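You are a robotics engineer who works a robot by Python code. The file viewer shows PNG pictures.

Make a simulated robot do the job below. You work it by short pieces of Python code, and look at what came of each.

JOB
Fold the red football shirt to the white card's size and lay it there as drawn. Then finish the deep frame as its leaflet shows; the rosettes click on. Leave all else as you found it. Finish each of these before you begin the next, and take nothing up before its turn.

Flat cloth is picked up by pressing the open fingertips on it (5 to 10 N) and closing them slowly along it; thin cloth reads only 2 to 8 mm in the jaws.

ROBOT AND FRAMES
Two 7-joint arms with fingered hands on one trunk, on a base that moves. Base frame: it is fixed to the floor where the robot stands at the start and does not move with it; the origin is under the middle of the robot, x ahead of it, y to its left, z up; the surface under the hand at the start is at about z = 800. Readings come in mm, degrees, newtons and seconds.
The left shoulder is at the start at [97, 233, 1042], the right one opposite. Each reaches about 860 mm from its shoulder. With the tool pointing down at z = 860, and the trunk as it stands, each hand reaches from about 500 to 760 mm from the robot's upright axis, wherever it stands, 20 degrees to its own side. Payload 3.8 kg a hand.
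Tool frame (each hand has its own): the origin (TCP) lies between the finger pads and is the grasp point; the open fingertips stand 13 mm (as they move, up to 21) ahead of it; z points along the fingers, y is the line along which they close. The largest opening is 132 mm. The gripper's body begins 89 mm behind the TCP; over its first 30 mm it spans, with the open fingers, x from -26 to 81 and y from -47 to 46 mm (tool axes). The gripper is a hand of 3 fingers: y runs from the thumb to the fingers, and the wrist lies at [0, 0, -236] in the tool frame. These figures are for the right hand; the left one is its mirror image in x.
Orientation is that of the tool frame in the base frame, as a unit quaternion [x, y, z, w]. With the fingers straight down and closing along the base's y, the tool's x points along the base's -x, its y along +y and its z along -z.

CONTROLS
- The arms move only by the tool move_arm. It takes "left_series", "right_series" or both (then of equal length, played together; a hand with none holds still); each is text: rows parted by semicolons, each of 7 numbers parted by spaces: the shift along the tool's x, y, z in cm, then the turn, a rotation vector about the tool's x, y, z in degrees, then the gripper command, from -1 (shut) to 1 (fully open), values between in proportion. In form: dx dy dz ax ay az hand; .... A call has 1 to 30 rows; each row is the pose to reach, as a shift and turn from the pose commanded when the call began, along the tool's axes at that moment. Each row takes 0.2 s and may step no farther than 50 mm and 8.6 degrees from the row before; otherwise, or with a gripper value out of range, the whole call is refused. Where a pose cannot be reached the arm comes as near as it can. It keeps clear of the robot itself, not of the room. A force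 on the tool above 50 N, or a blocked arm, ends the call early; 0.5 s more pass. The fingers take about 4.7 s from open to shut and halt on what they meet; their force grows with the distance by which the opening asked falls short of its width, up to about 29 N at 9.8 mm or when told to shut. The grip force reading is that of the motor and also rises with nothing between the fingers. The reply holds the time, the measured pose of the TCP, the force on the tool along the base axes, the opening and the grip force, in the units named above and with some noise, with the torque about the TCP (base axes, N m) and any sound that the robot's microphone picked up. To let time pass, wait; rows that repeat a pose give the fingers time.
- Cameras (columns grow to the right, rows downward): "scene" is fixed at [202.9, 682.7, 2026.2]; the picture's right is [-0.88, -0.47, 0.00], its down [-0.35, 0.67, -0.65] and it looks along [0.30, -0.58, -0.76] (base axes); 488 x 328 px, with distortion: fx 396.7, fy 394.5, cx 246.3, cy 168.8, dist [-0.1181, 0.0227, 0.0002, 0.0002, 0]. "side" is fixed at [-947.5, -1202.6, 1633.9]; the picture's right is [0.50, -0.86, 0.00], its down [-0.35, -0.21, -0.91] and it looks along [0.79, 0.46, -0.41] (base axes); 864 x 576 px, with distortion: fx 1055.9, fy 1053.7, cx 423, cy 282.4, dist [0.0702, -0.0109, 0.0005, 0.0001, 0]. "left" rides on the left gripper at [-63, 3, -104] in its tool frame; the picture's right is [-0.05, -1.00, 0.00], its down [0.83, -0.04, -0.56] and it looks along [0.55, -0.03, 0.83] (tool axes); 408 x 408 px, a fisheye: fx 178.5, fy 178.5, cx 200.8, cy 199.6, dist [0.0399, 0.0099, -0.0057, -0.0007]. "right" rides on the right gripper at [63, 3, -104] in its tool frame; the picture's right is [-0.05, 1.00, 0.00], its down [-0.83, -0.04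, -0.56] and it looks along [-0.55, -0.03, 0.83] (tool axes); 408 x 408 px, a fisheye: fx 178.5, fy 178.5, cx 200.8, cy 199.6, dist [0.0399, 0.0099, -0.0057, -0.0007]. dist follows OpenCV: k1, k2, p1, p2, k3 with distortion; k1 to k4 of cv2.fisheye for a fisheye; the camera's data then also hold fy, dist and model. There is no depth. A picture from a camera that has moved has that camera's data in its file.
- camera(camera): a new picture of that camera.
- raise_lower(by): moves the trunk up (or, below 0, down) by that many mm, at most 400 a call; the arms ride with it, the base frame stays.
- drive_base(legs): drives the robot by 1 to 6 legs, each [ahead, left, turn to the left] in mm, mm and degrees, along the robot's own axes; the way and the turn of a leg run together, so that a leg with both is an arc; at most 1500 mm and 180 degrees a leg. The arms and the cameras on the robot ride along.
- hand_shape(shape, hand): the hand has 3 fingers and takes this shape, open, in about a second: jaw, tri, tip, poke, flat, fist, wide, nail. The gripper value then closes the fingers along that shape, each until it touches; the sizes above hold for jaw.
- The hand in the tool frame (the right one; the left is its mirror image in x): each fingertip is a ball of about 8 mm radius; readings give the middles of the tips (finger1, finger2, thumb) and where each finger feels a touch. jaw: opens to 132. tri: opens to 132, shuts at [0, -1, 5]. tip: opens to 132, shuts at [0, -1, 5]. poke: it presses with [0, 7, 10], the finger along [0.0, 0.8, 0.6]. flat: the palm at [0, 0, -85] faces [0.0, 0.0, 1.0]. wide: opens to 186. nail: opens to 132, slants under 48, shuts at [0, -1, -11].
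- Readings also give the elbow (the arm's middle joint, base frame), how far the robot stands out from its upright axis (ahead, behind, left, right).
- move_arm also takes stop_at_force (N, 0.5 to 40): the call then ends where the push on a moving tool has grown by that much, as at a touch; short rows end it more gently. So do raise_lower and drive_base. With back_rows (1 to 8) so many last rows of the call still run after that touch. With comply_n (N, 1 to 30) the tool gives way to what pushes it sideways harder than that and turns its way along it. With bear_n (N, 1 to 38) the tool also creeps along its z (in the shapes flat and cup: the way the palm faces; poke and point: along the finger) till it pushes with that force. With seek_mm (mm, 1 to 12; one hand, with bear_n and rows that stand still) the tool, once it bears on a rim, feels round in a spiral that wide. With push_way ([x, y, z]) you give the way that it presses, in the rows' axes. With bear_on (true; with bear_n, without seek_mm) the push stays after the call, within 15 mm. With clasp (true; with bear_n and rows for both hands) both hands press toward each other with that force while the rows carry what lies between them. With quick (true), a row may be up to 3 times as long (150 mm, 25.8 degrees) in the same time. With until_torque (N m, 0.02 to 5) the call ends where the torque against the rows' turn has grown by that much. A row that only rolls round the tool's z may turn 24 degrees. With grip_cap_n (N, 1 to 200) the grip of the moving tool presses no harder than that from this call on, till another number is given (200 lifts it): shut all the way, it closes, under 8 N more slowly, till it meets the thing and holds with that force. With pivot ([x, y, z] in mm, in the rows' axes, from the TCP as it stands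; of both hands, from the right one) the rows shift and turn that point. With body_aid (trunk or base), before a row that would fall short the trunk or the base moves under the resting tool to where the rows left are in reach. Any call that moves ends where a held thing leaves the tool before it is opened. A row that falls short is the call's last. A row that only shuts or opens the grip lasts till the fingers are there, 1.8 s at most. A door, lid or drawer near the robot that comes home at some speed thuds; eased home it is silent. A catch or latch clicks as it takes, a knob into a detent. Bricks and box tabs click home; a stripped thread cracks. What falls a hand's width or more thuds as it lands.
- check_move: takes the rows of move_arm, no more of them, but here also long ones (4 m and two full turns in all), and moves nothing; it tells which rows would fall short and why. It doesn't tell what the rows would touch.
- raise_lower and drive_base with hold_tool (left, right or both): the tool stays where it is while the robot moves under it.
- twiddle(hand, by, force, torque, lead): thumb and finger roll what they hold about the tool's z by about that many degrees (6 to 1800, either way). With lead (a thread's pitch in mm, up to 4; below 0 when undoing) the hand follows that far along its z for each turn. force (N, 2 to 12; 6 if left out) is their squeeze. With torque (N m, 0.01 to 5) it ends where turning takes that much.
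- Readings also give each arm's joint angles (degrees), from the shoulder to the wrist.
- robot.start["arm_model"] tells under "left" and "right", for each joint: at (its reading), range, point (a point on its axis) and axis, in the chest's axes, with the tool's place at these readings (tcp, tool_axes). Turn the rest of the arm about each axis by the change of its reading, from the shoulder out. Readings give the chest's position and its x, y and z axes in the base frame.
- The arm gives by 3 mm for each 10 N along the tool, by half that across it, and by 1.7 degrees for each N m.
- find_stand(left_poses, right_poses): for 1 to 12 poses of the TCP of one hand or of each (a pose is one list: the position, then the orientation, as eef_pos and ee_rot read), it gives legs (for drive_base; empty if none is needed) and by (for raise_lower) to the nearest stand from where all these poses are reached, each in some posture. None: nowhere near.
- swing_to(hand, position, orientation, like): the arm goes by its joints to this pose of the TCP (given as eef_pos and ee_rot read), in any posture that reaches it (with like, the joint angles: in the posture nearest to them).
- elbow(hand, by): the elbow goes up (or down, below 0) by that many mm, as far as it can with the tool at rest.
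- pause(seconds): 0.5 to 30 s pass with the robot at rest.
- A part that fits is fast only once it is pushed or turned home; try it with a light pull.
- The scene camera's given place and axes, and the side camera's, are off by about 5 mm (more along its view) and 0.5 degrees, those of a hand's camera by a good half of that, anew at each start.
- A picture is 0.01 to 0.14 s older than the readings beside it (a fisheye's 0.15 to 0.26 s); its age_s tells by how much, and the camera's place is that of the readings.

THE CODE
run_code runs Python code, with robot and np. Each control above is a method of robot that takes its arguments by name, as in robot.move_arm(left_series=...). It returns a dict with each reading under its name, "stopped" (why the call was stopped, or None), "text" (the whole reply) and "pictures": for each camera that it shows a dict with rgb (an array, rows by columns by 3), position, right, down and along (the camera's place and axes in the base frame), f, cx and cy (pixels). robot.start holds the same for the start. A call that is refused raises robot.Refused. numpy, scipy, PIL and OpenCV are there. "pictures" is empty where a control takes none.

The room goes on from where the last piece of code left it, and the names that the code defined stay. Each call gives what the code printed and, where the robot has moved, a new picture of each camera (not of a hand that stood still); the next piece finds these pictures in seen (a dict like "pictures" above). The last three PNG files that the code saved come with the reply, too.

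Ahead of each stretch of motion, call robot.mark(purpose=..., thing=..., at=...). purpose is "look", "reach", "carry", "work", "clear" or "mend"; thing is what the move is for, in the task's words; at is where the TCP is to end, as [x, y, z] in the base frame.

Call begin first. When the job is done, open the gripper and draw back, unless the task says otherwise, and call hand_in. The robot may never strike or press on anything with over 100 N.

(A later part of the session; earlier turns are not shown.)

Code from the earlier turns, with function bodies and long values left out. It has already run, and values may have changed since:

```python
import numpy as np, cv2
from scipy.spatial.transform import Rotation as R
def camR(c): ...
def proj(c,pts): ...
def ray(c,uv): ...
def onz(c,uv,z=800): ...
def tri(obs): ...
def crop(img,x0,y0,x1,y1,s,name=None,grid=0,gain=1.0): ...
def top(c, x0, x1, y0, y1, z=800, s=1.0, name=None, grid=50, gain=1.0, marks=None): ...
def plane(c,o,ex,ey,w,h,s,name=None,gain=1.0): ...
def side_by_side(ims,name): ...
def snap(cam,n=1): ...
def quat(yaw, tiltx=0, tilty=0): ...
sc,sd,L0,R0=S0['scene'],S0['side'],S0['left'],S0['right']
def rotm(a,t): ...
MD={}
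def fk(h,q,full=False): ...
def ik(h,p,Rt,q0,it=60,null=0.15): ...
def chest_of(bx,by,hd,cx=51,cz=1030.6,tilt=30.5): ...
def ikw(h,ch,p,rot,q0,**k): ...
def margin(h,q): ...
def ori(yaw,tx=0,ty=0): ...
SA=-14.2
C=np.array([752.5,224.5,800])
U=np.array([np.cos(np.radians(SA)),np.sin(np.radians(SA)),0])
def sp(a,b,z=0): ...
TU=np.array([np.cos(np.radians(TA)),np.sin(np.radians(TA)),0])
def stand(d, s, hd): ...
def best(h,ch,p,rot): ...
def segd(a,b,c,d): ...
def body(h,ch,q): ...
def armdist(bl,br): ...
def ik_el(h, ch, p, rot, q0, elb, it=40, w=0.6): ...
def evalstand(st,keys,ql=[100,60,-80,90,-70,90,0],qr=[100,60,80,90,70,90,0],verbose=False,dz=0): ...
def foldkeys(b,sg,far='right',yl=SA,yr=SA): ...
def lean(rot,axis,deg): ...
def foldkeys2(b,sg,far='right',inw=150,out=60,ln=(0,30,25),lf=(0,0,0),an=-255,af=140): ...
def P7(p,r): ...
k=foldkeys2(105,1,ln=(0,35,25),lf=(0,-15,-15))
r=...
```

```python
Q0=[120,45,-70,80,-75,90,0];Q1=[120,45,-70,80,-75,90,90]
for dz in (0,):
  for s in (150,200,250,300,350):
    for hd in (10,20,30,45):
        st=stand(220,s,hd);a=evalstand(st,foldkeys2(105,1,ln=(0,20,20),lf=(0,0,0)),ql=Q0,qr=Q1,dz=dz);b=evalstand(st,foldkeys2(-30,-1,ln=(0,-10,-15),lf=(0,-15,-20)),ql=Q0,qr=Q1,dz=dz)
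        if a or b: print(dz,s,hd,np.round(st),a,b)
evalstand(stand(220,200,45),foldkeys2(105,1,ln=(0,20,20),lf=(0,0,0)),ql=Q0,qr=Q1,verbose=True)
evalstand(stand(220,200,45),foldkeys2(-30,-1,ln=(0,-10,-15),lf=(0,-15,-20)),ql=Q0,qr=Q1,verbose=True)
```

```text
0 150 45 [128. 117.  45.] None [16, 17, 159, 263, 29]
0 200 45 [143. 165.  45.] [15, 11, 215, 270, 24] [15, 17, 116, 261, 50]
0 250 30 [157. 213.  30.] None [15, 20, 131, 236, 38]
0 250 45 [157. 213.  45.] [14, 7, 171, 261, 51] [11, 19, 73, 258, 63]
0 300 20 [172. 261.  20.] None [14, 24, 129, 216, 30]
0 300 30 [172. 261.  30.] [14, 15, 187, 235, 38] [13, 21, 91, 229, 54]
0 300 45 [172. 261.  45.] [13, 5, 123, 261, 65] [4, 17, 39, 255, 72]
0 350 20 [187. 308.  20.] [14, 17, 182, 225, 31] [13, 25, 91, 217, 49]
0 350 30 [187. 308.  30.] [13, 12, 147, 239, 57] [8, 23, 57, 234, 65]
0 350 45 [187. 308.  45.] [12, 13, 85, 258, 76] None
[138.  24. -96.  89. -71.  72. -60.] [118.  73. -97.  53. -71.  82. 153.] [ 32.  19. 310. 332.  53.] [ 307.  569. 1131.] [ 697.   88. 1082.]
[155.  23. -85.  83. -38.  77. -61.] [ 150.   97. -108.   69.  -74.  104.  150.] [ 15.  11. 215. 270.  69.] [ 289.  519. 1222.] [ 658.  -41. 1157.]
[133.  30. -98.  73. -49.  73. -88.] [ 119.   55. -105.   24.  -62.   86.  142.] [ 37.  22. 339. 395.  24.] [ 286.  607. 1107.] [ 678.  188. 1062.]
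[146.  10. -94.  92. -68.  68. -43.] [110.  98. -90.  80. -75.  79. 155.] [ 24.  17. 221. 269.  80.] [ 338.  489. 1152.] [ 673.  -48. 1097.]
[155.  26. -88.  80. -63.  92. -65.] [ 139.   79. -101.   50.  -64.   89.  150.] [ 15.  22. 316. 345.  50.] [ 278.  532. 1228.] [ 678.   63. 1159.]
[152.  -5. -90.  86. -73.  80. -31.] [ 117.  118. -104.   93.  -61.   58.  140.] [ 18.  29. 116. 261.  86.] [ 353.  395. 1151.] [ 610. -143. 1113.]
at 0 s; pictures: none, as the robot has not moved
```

```python
src3='''
from scipy.spatial.transform import Slerp
from scipy.interpolate import PchipInterpolator
ST={'r':robot.start}
CMD={}
GR={'left':132.,'right':132.}
def meas(h,r=None):
    r=r or ST['r'];return np.array(r[h+'_eef_pos'],float),R.from_quat(r[h+'_ee_rot'])
def sync(hs=('left','right')):
    for h in hs: CMD[h]=meas(h)
def chest():
    r=ST['r'];A=np.array(r['chest axes'],float).T;U_,_,Vt=np.linalg.svd(A);return np.array(r['chest position'],float),U_@Vt
def joints(h): return np.array(ST['r'][h+'_joint angles'],float)
def show(r=None,hs=('left','right')):
    r=r or ST['r']
    print('t',r.get('time_s'),'stopped:',r.get('stopped'))
    for h in hs:
        print(' ',h,r[h+'_eef_pos'],'F',r[h+'_ft_force'],'T',r[h+'_ft_torque'],'w',r[h+'_grip_width'],'gf',r[h+'_grasp_force'],'q',np.round(r[h+'_joint angles']).astype(int).tolist())
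    known=('time_s','left_','right_','trunk travel','robot x','stands out','chest ')
    for l in r['text'].split('\\n'):
        if not l.startswith(known) or any(w in l.split(':')[0] for w in ('touch','mean')): print('  |',l)
def took(r,resync=('left','right')):
    ST['r']=r;sync(resync);return r
def path(h,wps,n=None,step=35,ang=7,ease=True,smooth=True):
    # wps: list of (pos,rot or None,opening or None); returns list of (pos,rot,opening)
    p0,r0=CMD[h];Ps=[p0];Rs=[r0];Gs=[GR[h]]
    for w in wps:
        Ps.append(Ps[-1] if w[0] is None else np.asarray(w[0],float));Rs.append(Rs[-1] if w[1] is None else w[1]);Gs.append(Gs[-1] if w[2] is None else w[2])
    d=[max(np.linalg.norm(Ps[i+1]-Ps[i])/step,np.degrees((Rs[i+1]*Rs[i].inv()).magnitude())/ang,1e-3) for i in range(len(wps))]
    return Ps,Rs,Gs,np.array(d)
def sample(Ps,Rs,Gs,d,n,ease=True,smooth=True):
    T=np.r_[0,np.cumsum(d)]/np.sum(d)
    u=np.arange(1,n+1)/n
    if ease and n>3:
        k=min(2.0,n/4)/n;uu=np.linspace(0,1,2001);v=np.clip(np.minimum(uu,1-uu)/k,0,1)*0.85+0.15;s=np.r_[0,np.cumsum((v[1:]+v[:-1])/2)];u=np.interp(u,uu,s/s[-1])
    u=np.clip(u,0,1);T[-1]=1
    P=PchipInterpolator(T,np.array(Ps))(u) if (smooth and len(Ps)>2) else np.stack([np.interp(u,T,np.array(Ps)[:,i]) for i in range(3)],1)
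    Rr=Slerp(T,R.from_quat([r.as_quat() for r in Rs]))(u)
    G=[Gs[min(np.searchsorted(T,x-1e-9),len(Gs)-1)] for x in u]
    return [(P[i],Rr[i],G[i]) for i in range(n)]
def rows(h,seq):
    p0,r0=CMD[h];out=[]
    for p,r,g in seq:
        dp=r0.inv().apply(p-p0)/10;rv=np.degrees((r0.inv()*r).as_rotvec())
        out.append(' '.join('%.3f'%x for x in list(dp)+list(rv))+' %.4f'%np.clip(g/(93. if SH[h]=='wide' else 66.)-1,-1,1))
    return '; '.join(out)
SH={'left':'jaw','right':'jaw'}
def plan(left=None,right=None,n=None,step=35,ang=6.5,hold=0,ease=True,smooth=True):
    W={h:w for h,w in (('left',left),('right',right)) if w}
    pa={h:path(h,w,step=step,ang=ang) for h,w in W.items()}
    if len(pa)==2 and len(left)==len(right):
        d=np.maximum(pa['left'][3],pa['right'][3]);pa={h:v[:3]+(d,) for h,v in pa.items()}
    fixed=n is not None
    if n is None: n=max(1,int(np.ceil(max(v[3].sum() for v in pa.values())*(1.0 if not ease else 1.05)+(1 if ease else 0)-1e-6)))
    while True:
        S={h:sample(*v,n,ease,smooth) for h,v in pa.items()}
        ok=True
        for h,s in S.items():
            pp,rr=CMD[h]
            for p,r,g in s:
                if np.linalg.norm(p-pp)>49 or np.degrees((r*rr.inv()).magnitude())>8.4: ok=False
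                pp,rr=p,r
        if ok: break
        n+=1
    return {h:s+[s[-1]]*hold for h,s in S.items()}
def check(S):
    out=[]
    n=len(list(S.values())[0]);idx=sorted(set(np.round(np.linspace(0,n-1,min(n,30))).astype(int)))
    r=robot.check_move(**{h+'_series':rows(h,[s[i] for i in idx]) for h,s in S.items()});print('check:',r['text']);return r
def run(S,quiet=False,**kw):
    n=len(list(S.values())[0]);k=int(np.ceil(n/30));m=int(np.ceil(n/k))
    for i in range(0,n,m):
        part={h:s[i:i+m] for h,s in S.items()}
        r=robot.move_arm(**{h+'_series':rows(h,s) for h,s in part.items()},**kw);ST['r']=r
        bad=False
        for h,s in part.items():
            GR[h]=s[-1][2];pm,rm=meas(h)
            if r['stopped'] or 'bear_n' in kw or 'comply_n' in kw or np.linalg.norm(pm-s[-1][0])>6: 
                CMD[h]=(pm,rm if np.degrees((rm*s[-1][1].inv()).magnitude())>1.2 else s[-1][1]);bad=bad or bool(r['stopped']) or ('bear_n' not in kw and 'comply_n' not in kw)
            else: CMD[h]=s[-1][:2]
        if bad: print('** ended off plan');break
    if not quiet: show(r,tuple(S))
    return r
def go(left=None,right=None,n=None,step=35,ang=6.5,hold=0,ease=True,smooth=True,quiet=False,**kw):
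    return run(plan(left,right,n,step,ang,hold,ease,smooth),quiet,**kw)
def stay(n,left=None,right=None,**kw):
    # rows in place; left/right: list of openings or one opening
    S={}
    for h,g in (('left',left),('right',right)):
        if g is not None:
            gs=list(g) if np.ndim(g) else [g]*n
            S[h]=[(CMD[h][0],CMD[h][1],x) for x in gs]
    return run(S,**kw)
def leg_to(x,y,hd):
    bx,by,bh=ST['r']['robot x, y, heading'];th=np.radians(hd-bh)
    d=R.from_euler('z',-bh-np.degrees(th)/2,degrees=True).apply([x-bx,y-by,0])/np.sinc(th/2/np.pi)
    return [float(d[0]),float(d[1]),float(hd-bh)]
def mark(purpose,thing,at): robot.mark(purpose=purpose,thing=thing,at=[float(x) for x in at])
'''
open('mot.py','w').write(src3);exec(src3)
sync()
mark('reach','red football shirt',sp(-255,105,13))
r=took(robot.raise_lower(by=80));print(r['text'])
```

```text
time_s: 1.5
left_eef_pos: [437.8, -51.5, 1051.7]
left_ee_rot: [-0.001, 1.0, -0.003, 0.005]
left_ft_force: [-0.4, -0.2, 0.1]
left_ft_torque: [0.02, -0.07, 0.0]
left_grip_width: 132.0
left_grasp_force: 0.0
left_shape: jaw
left_fingertips: [[-11.3, 74.2, 5.2], [11.5, 73.8, 5.2], [0.3, -74.9, 4.3]]
left_joint angles: [123.4, 32.3, -62.7, 88.5, -76.9, 103.8, -3.6]
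left_elbow: [388.0, 235.2, 1209.1]
right_eef_pos: [366.6, -465.3, 1052.5]
right_ee_rot: [0.003, 1.0, 0.004, 0.0]
right_ft_force: [-0.2, 0.0, -0.6]
right_ft_torque: [0.01, -0.04, 0.0]
right_grip_width: 132.0
right_grasp_force: 0.1
right_shape: jaw
right_fingertips: [[11.4, 74.3, 5.7], [-11.3, 74.5, 5.7], [-0.2, -74.4, 4.3]]
right_joint angles: [-8.3, 103.3, 53.5, 103.2, -71.3, 108.1, 113.7]
right_elbow: [97.8, -551.9, 1186.9]
trunk travel left (down, up): [-411.0, 71.0]
robot x, y, heading: [-0.9, 3.2, 0.1]
stands out: [520.0, 280.0, 310.0, 620.0]
chest position: [30.1, -0.2, 1112.3]
chest axes: [[0.9248, 0.0001, -0.3804], [0.0, 1.0, 0.0002], [0.3804, -0.0002, 0.9248]]
at 2 s; pictures: scene, right, left, side
```

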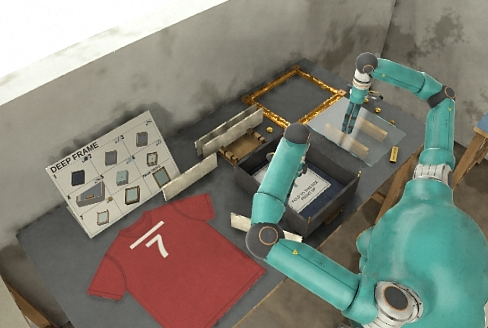

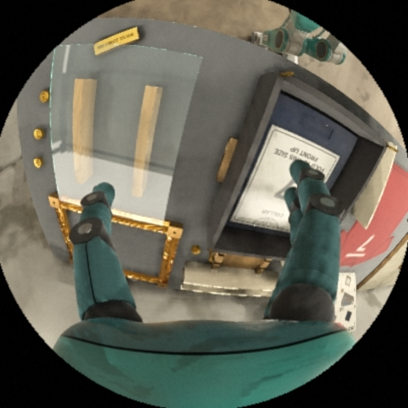

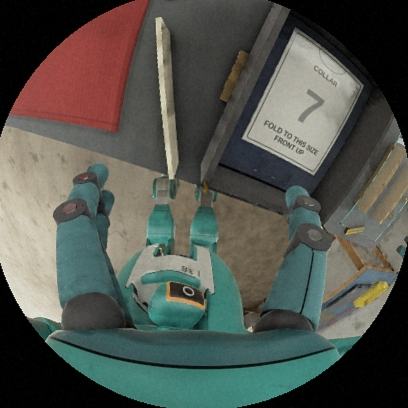

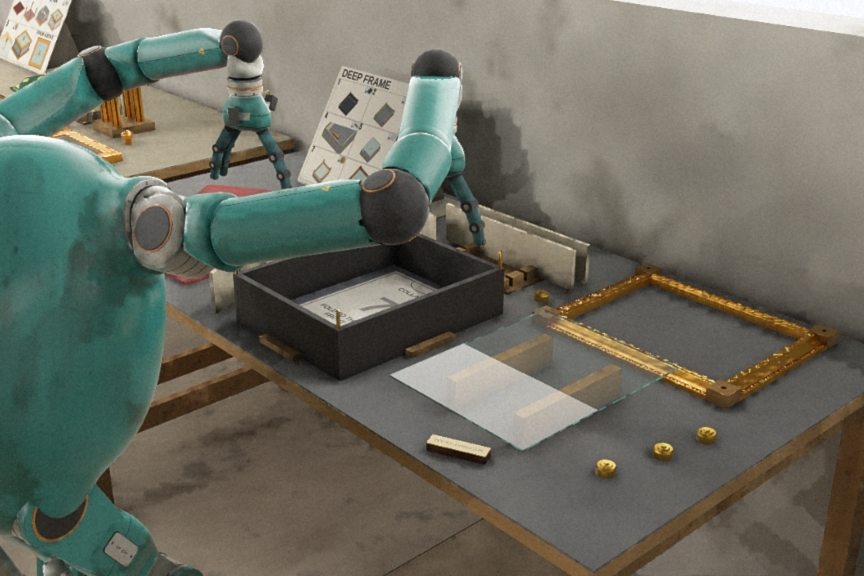

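```python
S1={k:snap(k,6) for k in ['scene','side','left','right']}
im=S1['side']['rgb'];g=(im[...,1]-im[...,0]>12)&(im[...,2]-im[...,0]>5)
for row in range(320,500,20):
    xs=np.where(g[row,:200])[0];u=xs.max()
    v=ray(sd,(u,row));p=sd['position'];n=np.array([v[1],-v[0],0]);n/=np.linalg.norm(n)
    t=-(p[:2]@v[:2])/(v[:2]@v[:2]);print(row,u,'support',round(p@n),'dir',np.round(n,2),'z',round(p[2]+t*v[2]))
a=top(S1['left'],280,720,-450,400,800,1.3,gain=1.2);a.save('a.png')
a=top(S1['left'],300,720,-450,-50,816,2,gain=1.3);b=top(S1['right'],300,720,-450,-50,816,2,gain=1.3);side_by_side([a,b],'b.png')
top(S1['scene'],330,1000,-120,520,800,1.6,'c.png',gain=1.2)
```

```text
320 165 support 172 dir [ 0.71 -0.7   0.  ] z 910
340 162 support 164 dir [ 0.71 -0.7   0.  ] z 876
360 159 support 156 dir [ 0.72 -0.7   0.  ] z 841
380 156 support 148 dir [ 0.72 -0.69  0.  ] z 806
400 149 support 134 dir [ 0.73 -0.69  0.  ] z 772
420 134 support 108 dir [ 0.74 -0.67  0.  ] z 738
440 127 support 93 dir [ 0.75 -0.67  0.  ] z 703
460 109 support 62 dir [ 0.76 -0.65  0.  ] z 671
480 93 support 34 dir [ 0.77 -0.64  0.  ] z 639
at 2 s; pictures: a.png, b.png, c.png
```

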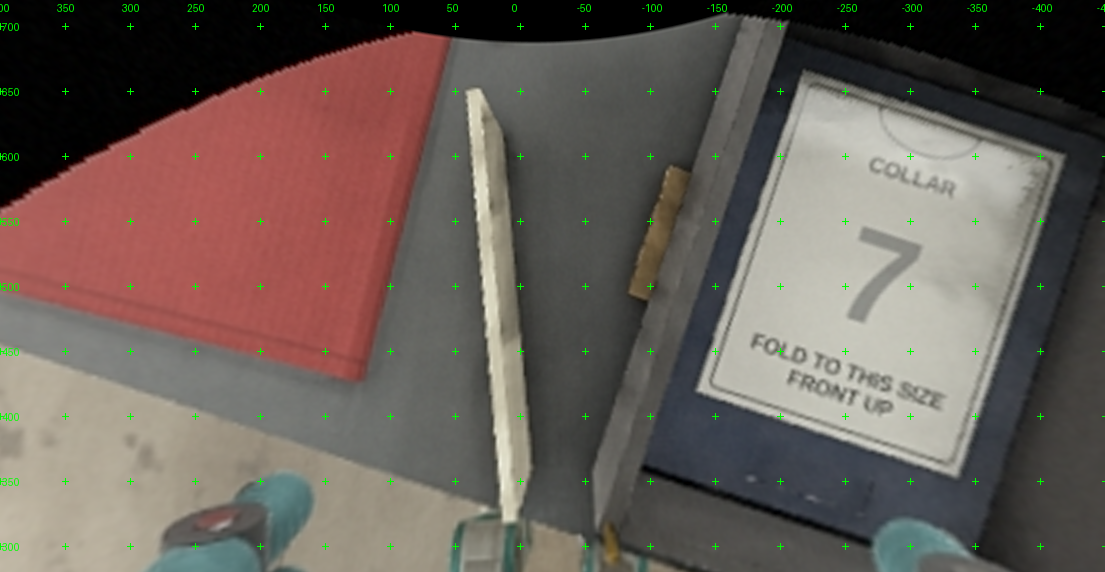

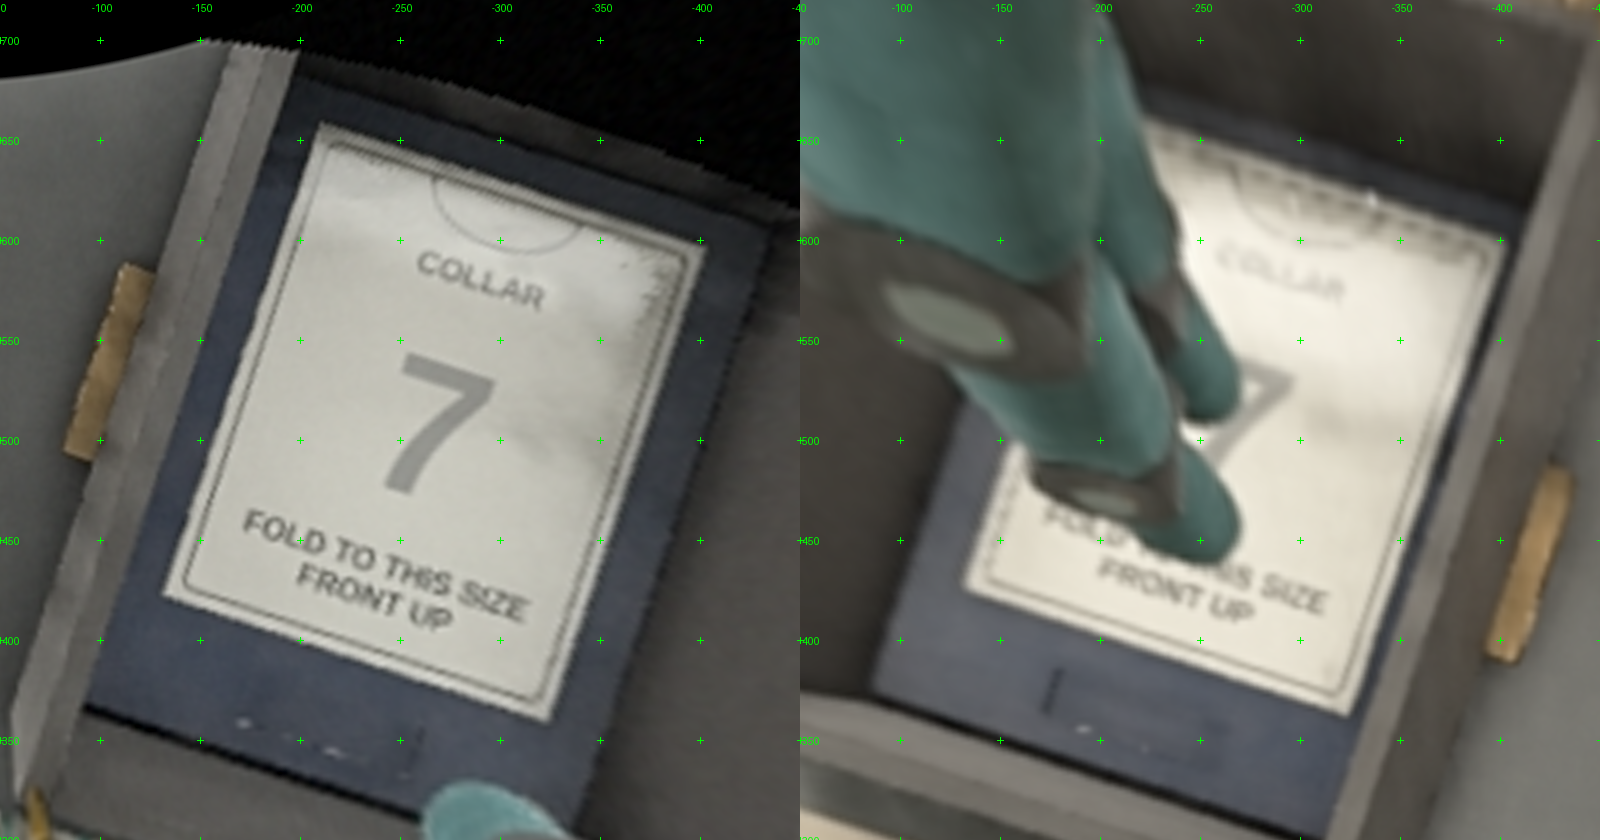

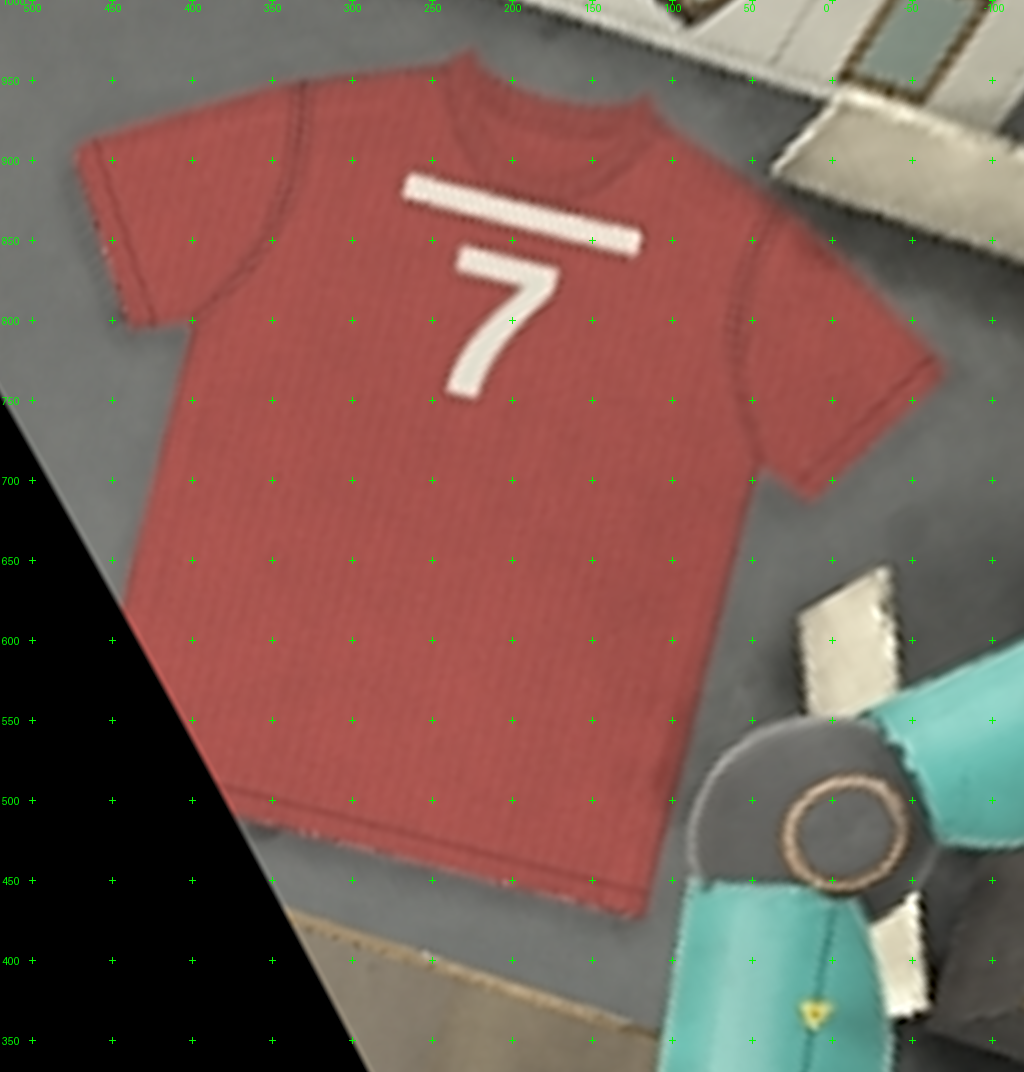

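```python
TA=-18.2;TU=np.array([np.cos(np.radians(TA)),np.sin(np.radians(TA)),0]);TV=np.array([-TU[1],TU[0],0])
def stand(d,s,hd):
    p=(305-d)*TU+s*TV;return float(p[0]),float(p[1]),hd
_co=chest_of
def chest_of(bx,by,hd,cx=31,cz=None,tilt=22.4): return _co(bx,by,hd,31,1112.3,22.4)
for s in (150,175,200,225,250,300):
    for hd in (30,38,45,52):
        st=stand(200,s,hd);a=evalstand(st,foldkeys2(102,1,ln=(0,20,20),lf=(0,0,0),out=70),ql=Q0,qr=Q1);b=evalstand(st,foldkeys2(-32,-1,ln=(0,0,0),lf=(0,-15,-20),out=30),ql=Q0,qr=Q1)
        if a or b: print(s,hd,np.round(st),a,b)
```

```text
150 38 [147. 110.  38.] None [32, 9, 296, 260, 11]
150 45 [147. 110.  45.] None [31, 15, 268, 267, 43]
150 52 [147. 110.  52.] None [25, 15, 239, 276, 55]
175 38 [154. 133.  38.] None [31, 17, 273, 249, 37]
175 45 [154. 133.  45.] None [29, 15, 244, 257, 53]
175 52 [154. 133.  52.] None [22, 15, 215, 267, 62]
200 30 [162. 157.  30.] None [30, 20, 281, 231, 23]
200 38 [162. 157.  38.] None [29, 16, 250, 240, 48]
200 45 [162. 157.  45.] None [26, 15, 221, 249, 60]
200 52 [162. 157.  52.] [24, 16, 224, 266, 35] [20, 15, 192, 260, 68]
225 30 [170. 181.  30.] None [29, 19, 259, 223, 40]
225 38 [170. 181.  38.] None [28, 16, 226, 233, 57]
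225 45 [170. 181.  45.] [24, 16, 231, 248, 29] [23, 15, 197, 243, 66]
225 52 [170. 181.  52.] [23, 14, 201, 258, 47] [17, 15, 169, 255, 74]
250 30 [178. 205.  30.] None [28, 18, 236, 218, 50]
250 38 [178. 205.  38.] [24, 12, 236, 232, 14] [26, 16, 203, 229, 63]
250 45 [178. 205.  45.] [23, 15, 207, 242, 44] [20, 16, 175, 240, 72]
250 52 [178. 205.  52.] [21, 13, 177, 254, 56] [14, 14, 147, 252, 78]
300 30 [193. 252.  30.] [23, 19, 223, 214, 24] [25, 18, 191, 214, 64]
300 38 [193. 252.  38.] [21, 15, 191, 225, 50] [19, 17, 159, 225, 74]
300 45 [193. 252.  45.] [20, 13, 161, 237, 61] [14, 15, 131, 237, 81]
300 52 [193. 252.  52.] [19, 13, 131, 250, 70] [9, 15, 106, 250, 86]
at 2 s; pictures: none, as the robot has not moved
```

```python
st=stand(200,250,45);lg=leg_to(*st);print(st,lg)
mark('reach','red football shirt',sp(-255,102,13))
r=took(robot.drive_base(legs=[lg]));print(r['text'])
```

```text
(177.83079503814665, 204.6978464373787, 45) [248.65213100764925, 120.61364254844176, 44.9]
time_s: 4.4
left_eef_pos: [520.7, 476.9, 1052.3]
left_ee_rot: [-0.387, 0.922, -0.001, 0.006]
left_ft_force: [0.1, -0.1, -0.4]
left_ft_torque: [0.02, 0.01, -0.01]
left_grip_width: 132.0
left_grasp_force: 0.0
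left_shape: jaw
left_fingertips: [[-11.3, 74.2, 5.2], [11.5, 73.8, 5.2], [0.3, -74.9, 4.3]]
left_joint angles: [123.4, 32.4, -62.7, 88.7, -76.9, 103.8, -3.5]
left_elbow: [283.0, 643.0, 1208.9]
right_eef_pos: [766.4, 135.6, 1053.2]
right_ee_rot: [-0.384, 0.923, 0.004, -0.001]
right_ft_force: [0.1, -0.3, -0.1]
right_ft_torque: [0.06, 0.01, 0.0]
right_grip_width: 132.0
right_grasp_force: 0.0
right_shape: jaw
right_fingertips: [[11.4, 74.3, 5.7], [-11.3, 74.5, 5.7], [-0.2, -74.4, 4.3]]
right_joint angles: [-8.3, 103.3, 53.6, 103.2, -71.3, 108.0, 113.7]
right_elbow: [640.1, -117.0, 1187.0]
trunk travel left (down, up): [-411.0, 71.0]
robot x, y, heading: [181.5, 198.6, 45.3]
stands out: [520.0, 280.0, 310.0, 620.0]
chest position: [198.7, 222.2, 1112.5]
chest axes: [[0.649, 0.659, -0.3802], [-0.7125, 0.7017, -0.0002], [0.2666, 0.271, 0.9249]]
at 4 s; pictures: scene, right, left, side
```

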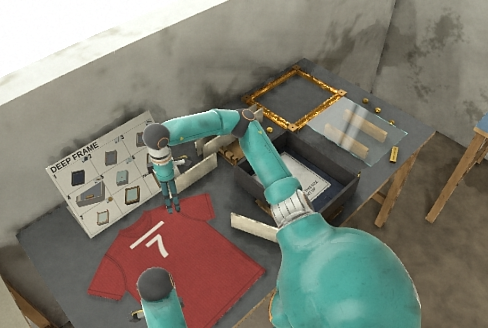

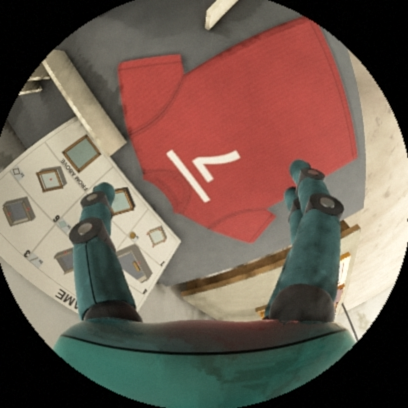

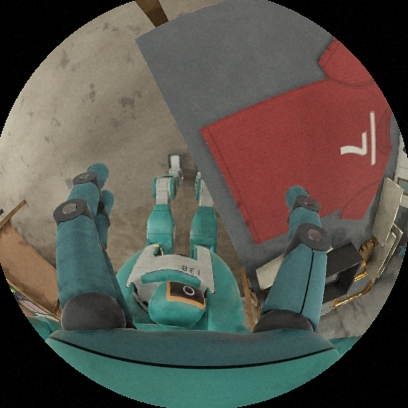

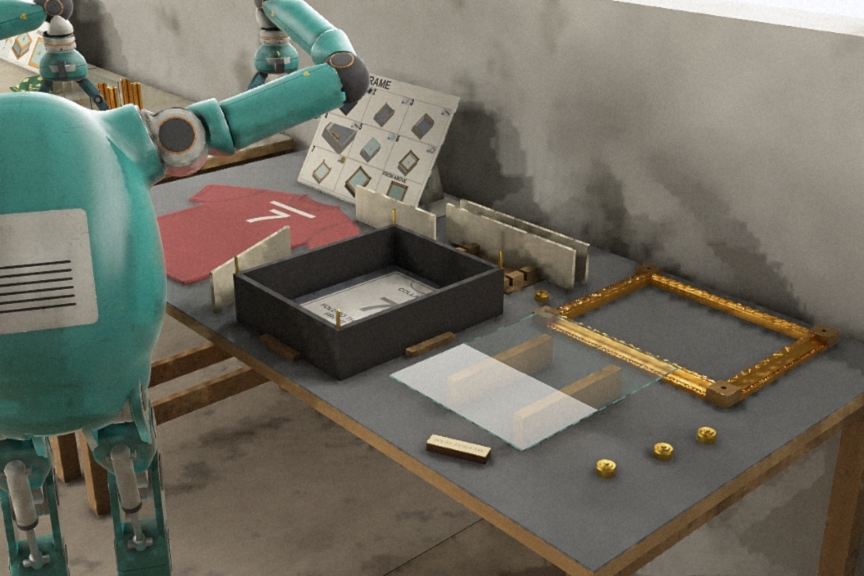

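```python
S2={k:snap(k,6) for k in ['scene','side','left','right']}
a=top(S2['left'],380,1000,-100,560,803,1.3,gain=1.2);b=top(S2['right'],380,1000,-100,560,803,1.3,gain=1.2);side_by_side([a,b],'a.png')
# leaflet plane
TLc=tri([(S2['scene'],(45.3,168.3)),(S1['side'],(341.5,65.5))]);TRc=tri([(S2['scene'],(148.3,110)),(S2['side'],(459.5,96.5))]);BLc=tri([(S2['scene'],(90.5,238)),(S2['side'],(297,180.5))])
print(TLc,TRc,BLc)
LO=TLc[0];LX=TRc[0]-LO;LY=BLc[0]-LO;LW=np.linalg.norm(LX);LH=np.linalg.norm(LY);LX/=LW;LY/=LH;print(LW,LH,LX@LY)
a=plane(S2['right'],LO-10*LX-10*LY,LX,LY,LW+20,LH+20,2.4);b=plane(S2['side'],LO-10*LX-10*LY,LX,LY,LW+20,LH+20,2.4);side_by_side([a,b],'b.png')
```

```text
(array([1176.37275451,  259.04775927, 1060.95621312]), array([2.6, 2.6])) (array([1045.46329515, -136.56770455, 1062.01491608]), array([0.6, 0.6])) (array([1036.18191107,  306.36524381,  798.56416551]), array([1.9, 1.9]))
416.7133338627857 301.23413414712184 -0.005138414247204429
at 4 s; pictures: a.png
```

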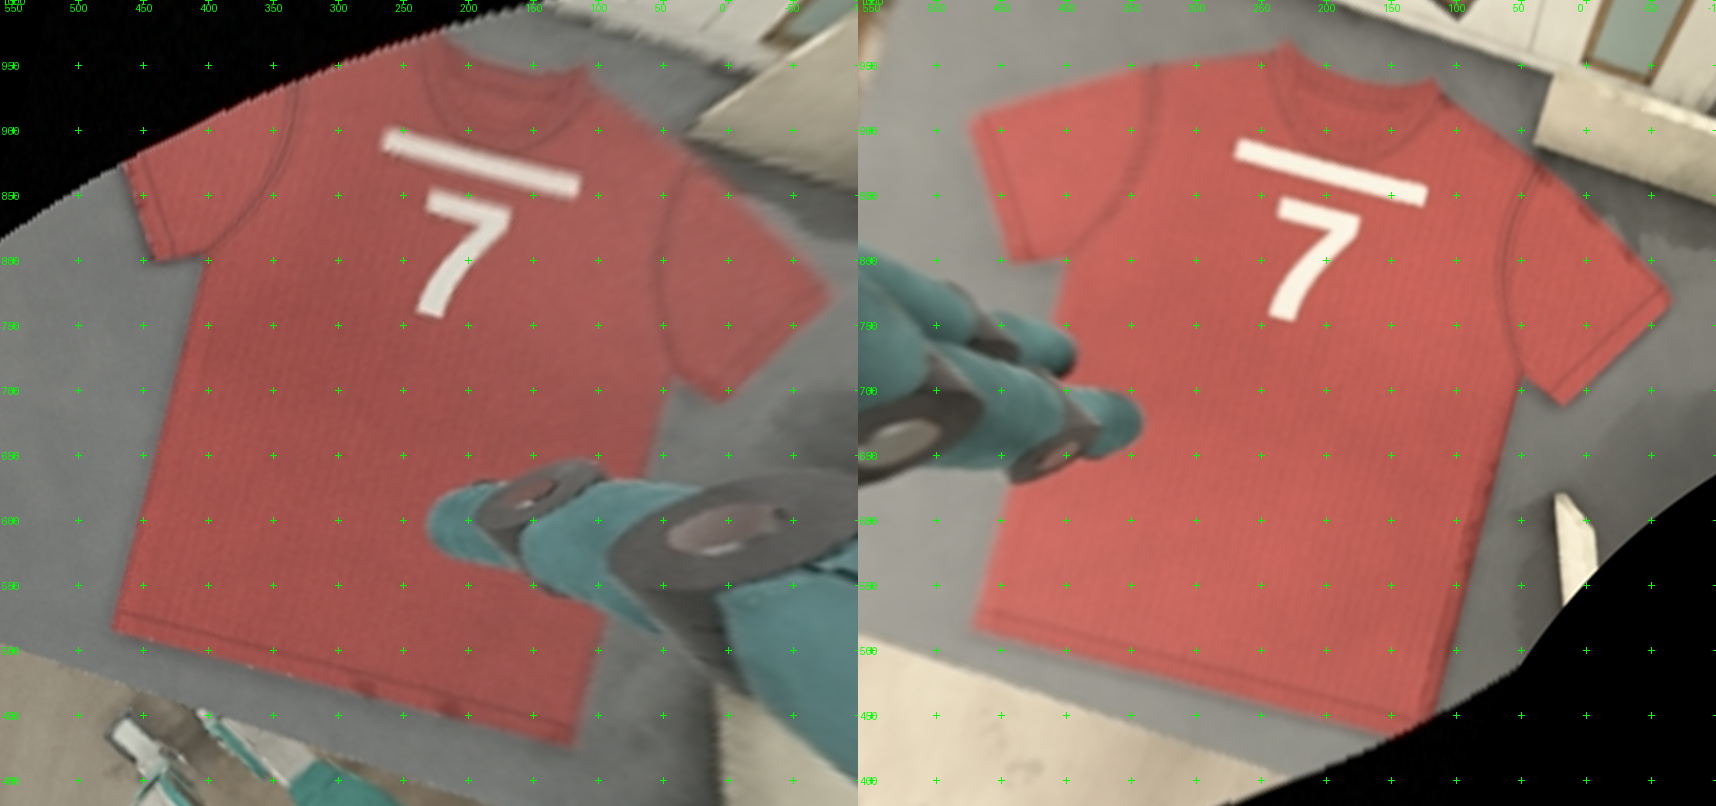

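View /workdir/runs/start0/b.png

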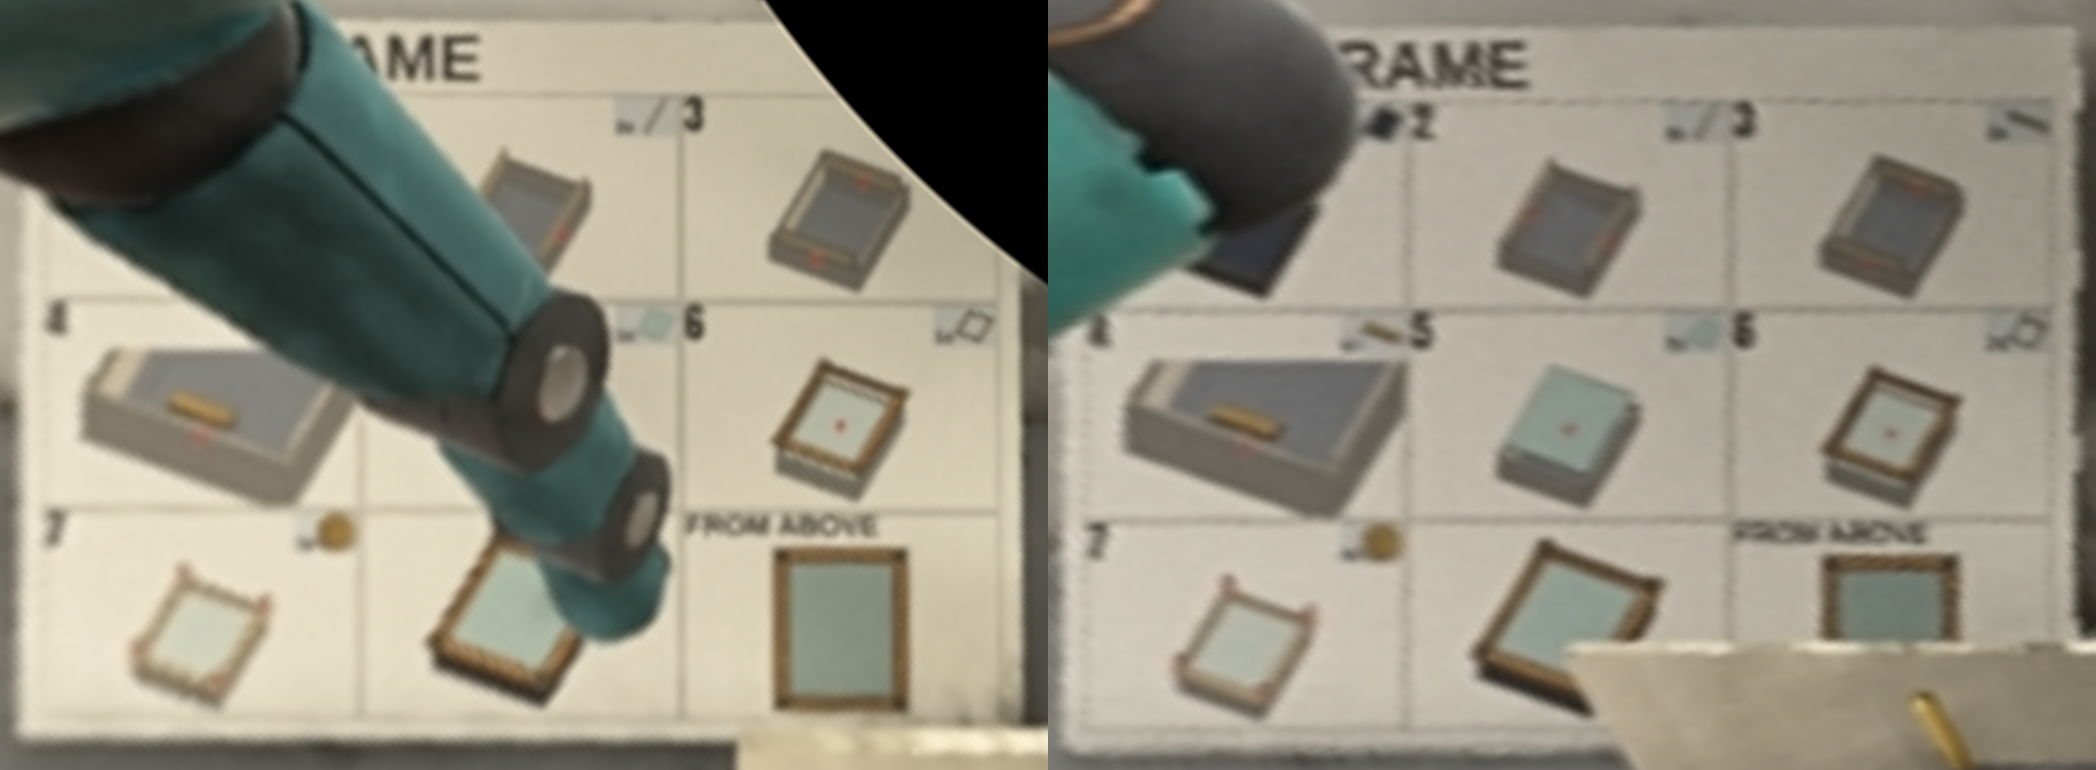

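```python
SA=-14.3;U=np.array([np.cos(np.radians(SA)),np.sin(np.radians(SA)),0]);V=np.array([-U[1],U[0],0])
AN,AF,BF=-260,148,102
pl,pr=sp(AN,BF,45),sp(AF,BF,45)
S=plan(left=[(pl+[0,0,70],ori(SA),60),(pl,None,60)],right=[(pr+[0,0,70]-25*U,ori(SA),60),(pr,None,60)])
print(len(S['left']));check(S)
```

```text
13
check: right hand would fall short: row 12, 13 (row 12: joint 1, 2 at its end (1 is at the shoulder); short by 17.0 mm and 0.0 degrees; another posture of the arm reaches the last pose; with body_aid the robot looks for a place from which the rows are in reach)
left fingertips at the last pose, as now bent (base frame): [[555.0, 456.0, 840.0], [532.0, 462.0, 840.0], [507.0, 315.0, 841.0]]
right fingertips at the last pose, as now bent (base frame): [[928.0, 361.0, 840.0], [951.0, 355.0, 840.0], [902.0, 214.0, 841.0]]
at 4 s; pictures: scene, side
```

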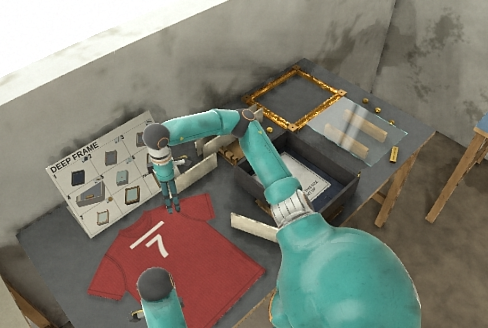

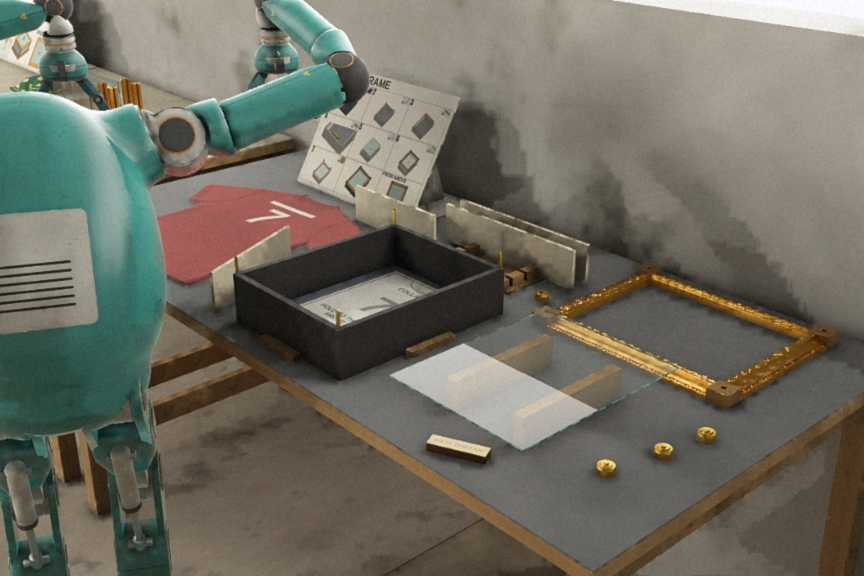

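```python
ch=chest()
def sim_swing(h,q1,n=8):
    q0=joints(h);ch=chest()
    for t in np.linspace(0,1,n):
        q=q0+(np.array(q1)-q0)*t;b=body(h,ch,q);Rt=ch[1]@fk(h,q)[1]
        print(np.round(q).astype(int),'tcp',np.round(b[3]),'elb',np.round(b[1]),'z',np.round(Rt[:,2],2))
prh=sp(AF-10,BF,90)
for seed in ([90,70,-60,60,-72,85,150],[110,70,-90,55,-72,85,150],[70,60,-40,60,-90,100,150]):
    q,e,ea=ikw('right',ch,prh,ori(SA),seed,null=0.0);print(np.round(q),e,ea)
qt,e,ea=ikw('right',ch,prh,ori(SA),[90,70,-60,60,-72,85,150],null=0.0)
sim_swing('right',qt)
```

```text
[ 92.  78. -68.  67. -85.  88. 160.] 4.4853010194856324e-14 1.000151039967188e-14
[106.  79. -92.  67. -74.  80. 159.] 2.633658694054508e-13 1.4352406106230953e-14
[  78.   71.  -40.   66. -100.   99.  160.] 2.3467793345844433e-13 5.129511395651783e-15
[ -8 103  54 103 -71 108 114] tcp [ 766.  136. 1053.] elb [ 640. -116. 1187.] z [-0.01  0.01 -1.  ]
[  6 100  36  98 -73 105 120] tcp [ 796.  135. 1024.] elb [ 647. -117. 1162.] z [-0.05  0.08 -1.  ]
[ 20  96  19  93 -75 102 127] tcp [821. 145. 988.] elb [ 658. -107. 1138.] z [-0.1   0.14 -0.99]
[ 35  92   2  88 -77  99 134] tcp [840. 166. 951.] elb [ 673.  -87. 1117.] z [-0.13  0.17 -0.98]
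[ 49  89 -16  82 -79  97 140] tcp [856. 196. 918.] elb [ 689.  -57. 1104.] z [-0.16  0.16 -0.97]
[ 63  85 -33  77 -81  94 147] tcp [870. 230. 894.] elb [ 704.  -21. 1102.] z [-0.15  0.13 -0.98]
[ 78  81 -50  72 -83  91 154] tcp [887. 263. 882.] elb [ 715.   19. 1112.] z [-0.1   0.07 -0.99]
[ 92  78 -68  67 -85  88 160] tcp [911. 289. 890.] elb [ 721.   59. 1135.] z [-0.  0. -1.]
at 4 s; pictures: none, as the robot has not moved
```

```python
prh=sp(AF-15,BF-10,150)
qt,e,ea=ikw('right',ch,prh,ori(SA+180),[100,75,-75,60,-78,85,-20],null=0.0);print(qt,e)
sim_swing('right',qt,6)
mark('reach','red football shirt',sp(AF,BF,24))
r=took(robot.swing_to(hand='right',position=[float(x) for x in prh],orientation=[float(x) for x in ori(SA+180).as_quat()],like=[float(x) for x in qt]),('right',));show(r)
S=plan(left=[(pl+[0,0,70],ori(SA),60),(pl,None,60)],right=[(pr+[0,0,40],ori(SA+180),60),(pr,None,60)])
c=check(S)
```

```text
[102.81584486  81.88195266 -76.09668944  69.10618104 -79.90111537
  91.41437818 -19.26729601] 4.549693413077341e-13
[ -8 103  54 103 -71 108 114] tcp [ 766.  136. 1053.] elb [ 640. -116. 1187.] z [-0.01  0.01 -1.  ]
[ 14  99  28  96 -73 105  87] tcp [ 801.  142. 1016.] elb [ 652. -111. 1157.] z [-0.08  0.1  -0.99]
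[ 36  95   2  90 -75 101  61] tcp [828. 168. 975.] elb [ 672.  -87. 1132.] z [-0.14  0.15 -0.98]
[ 58  90 -24  83 -76  98  34] tcp [849. 210. 942.] elb [ 694.  -46. 1123.] z [-0.16  0.14 -0.98]
[ 81  86 -50  76 -78  95   7] tcp [871. 252. 930.] elb [ 710.    3. 1137.] z [-0.13  0.09 -0.99]
[103  82 -76  69 -80  91 -19] tcp [904. 281. 950.] elb [ 715.   49. 1174.] z [-0. -0. -1.]
t 8.8 stopped: None
  left [520.6, 476.7, 1052.4] F [-0.1, 0.1, 0.0] T [-0.01, 0.0, 0.0] w 132.0 gf 0.0 q [123, 32, -62, 89, -77, 104, -3]
  right [904.3, 280.4, 950.1] F [0.3, -0.1, -0.3] T [0.02, 0.05, -0.01] w 132.0 gf 0.0 q [102, 82, -75, 69, -80, 92, -19]
check: every row is in reach
left fingertips at the last pose, as now bent (base frame): [[555.0, 456.0, 840.0], [532.0, 462.0, 840.0], [507.0, 315.0, 841.0]]
right fingertips at the last pose, as now bent (base frame): [[915.0, 212.0, 840.0], [891.0, 218.0, 840.0], [939.0, 360.0, 841.0]]
at 9 s; pictures: scene, right, side
```

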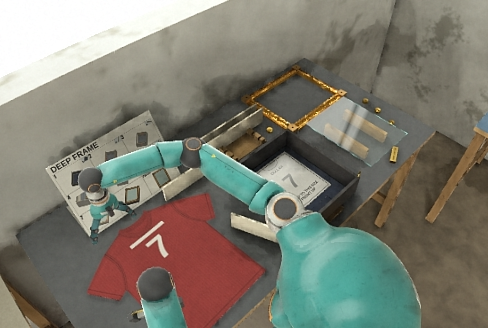

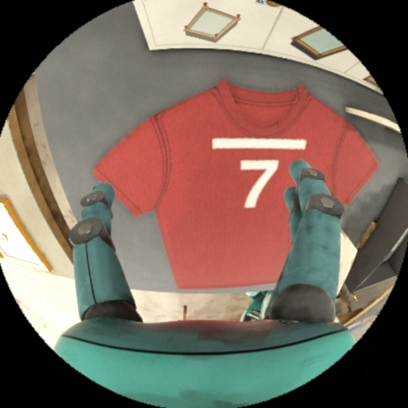

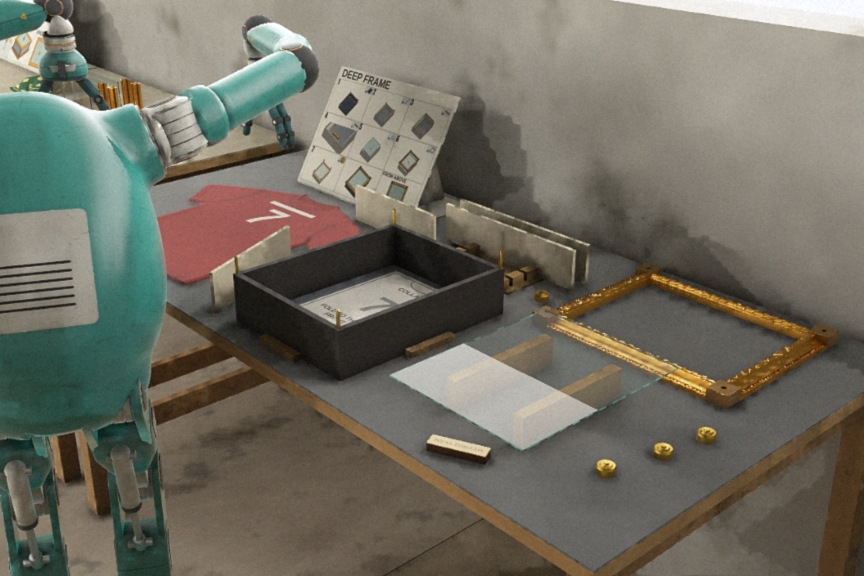

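```python
S3={'right':snap('right',8)}
crop(S3['right'],80,60,400,300,4.5,'a.png',gain=1.0)
def topS(c,a0,a1,b0,b1,z=803,s=1.5,name=None,grid=50,gain=1.0,O=None,UU=None,marks=None):
    # view in a turned frame: up=+UU, left=+VV
    O=C if O is None else np.asarray(O,float);UU=U if UU is None else UU;VV=np.array([-UU[1],UU[0],0])
    A=np.array([UU,VV,[0,0,1]]);c2=dict(c);c2['position']=A@(np.asarray(c['position'])-[O[0],O[1],0])
    for k in ('right','down','along'): c2[k]=A@np.asarray(c[k])
    return top(c2,a0,a1,b0,b1,z,s,name,grid,gain,marks)
topS(S3['right'],-330,260,-320,320,804,1.8,'b.png')
crop(S2['left'],180,90,300,260,6,'c.png')
```

```text
at 9 s; pictures: a.png, b.png, c.png
```

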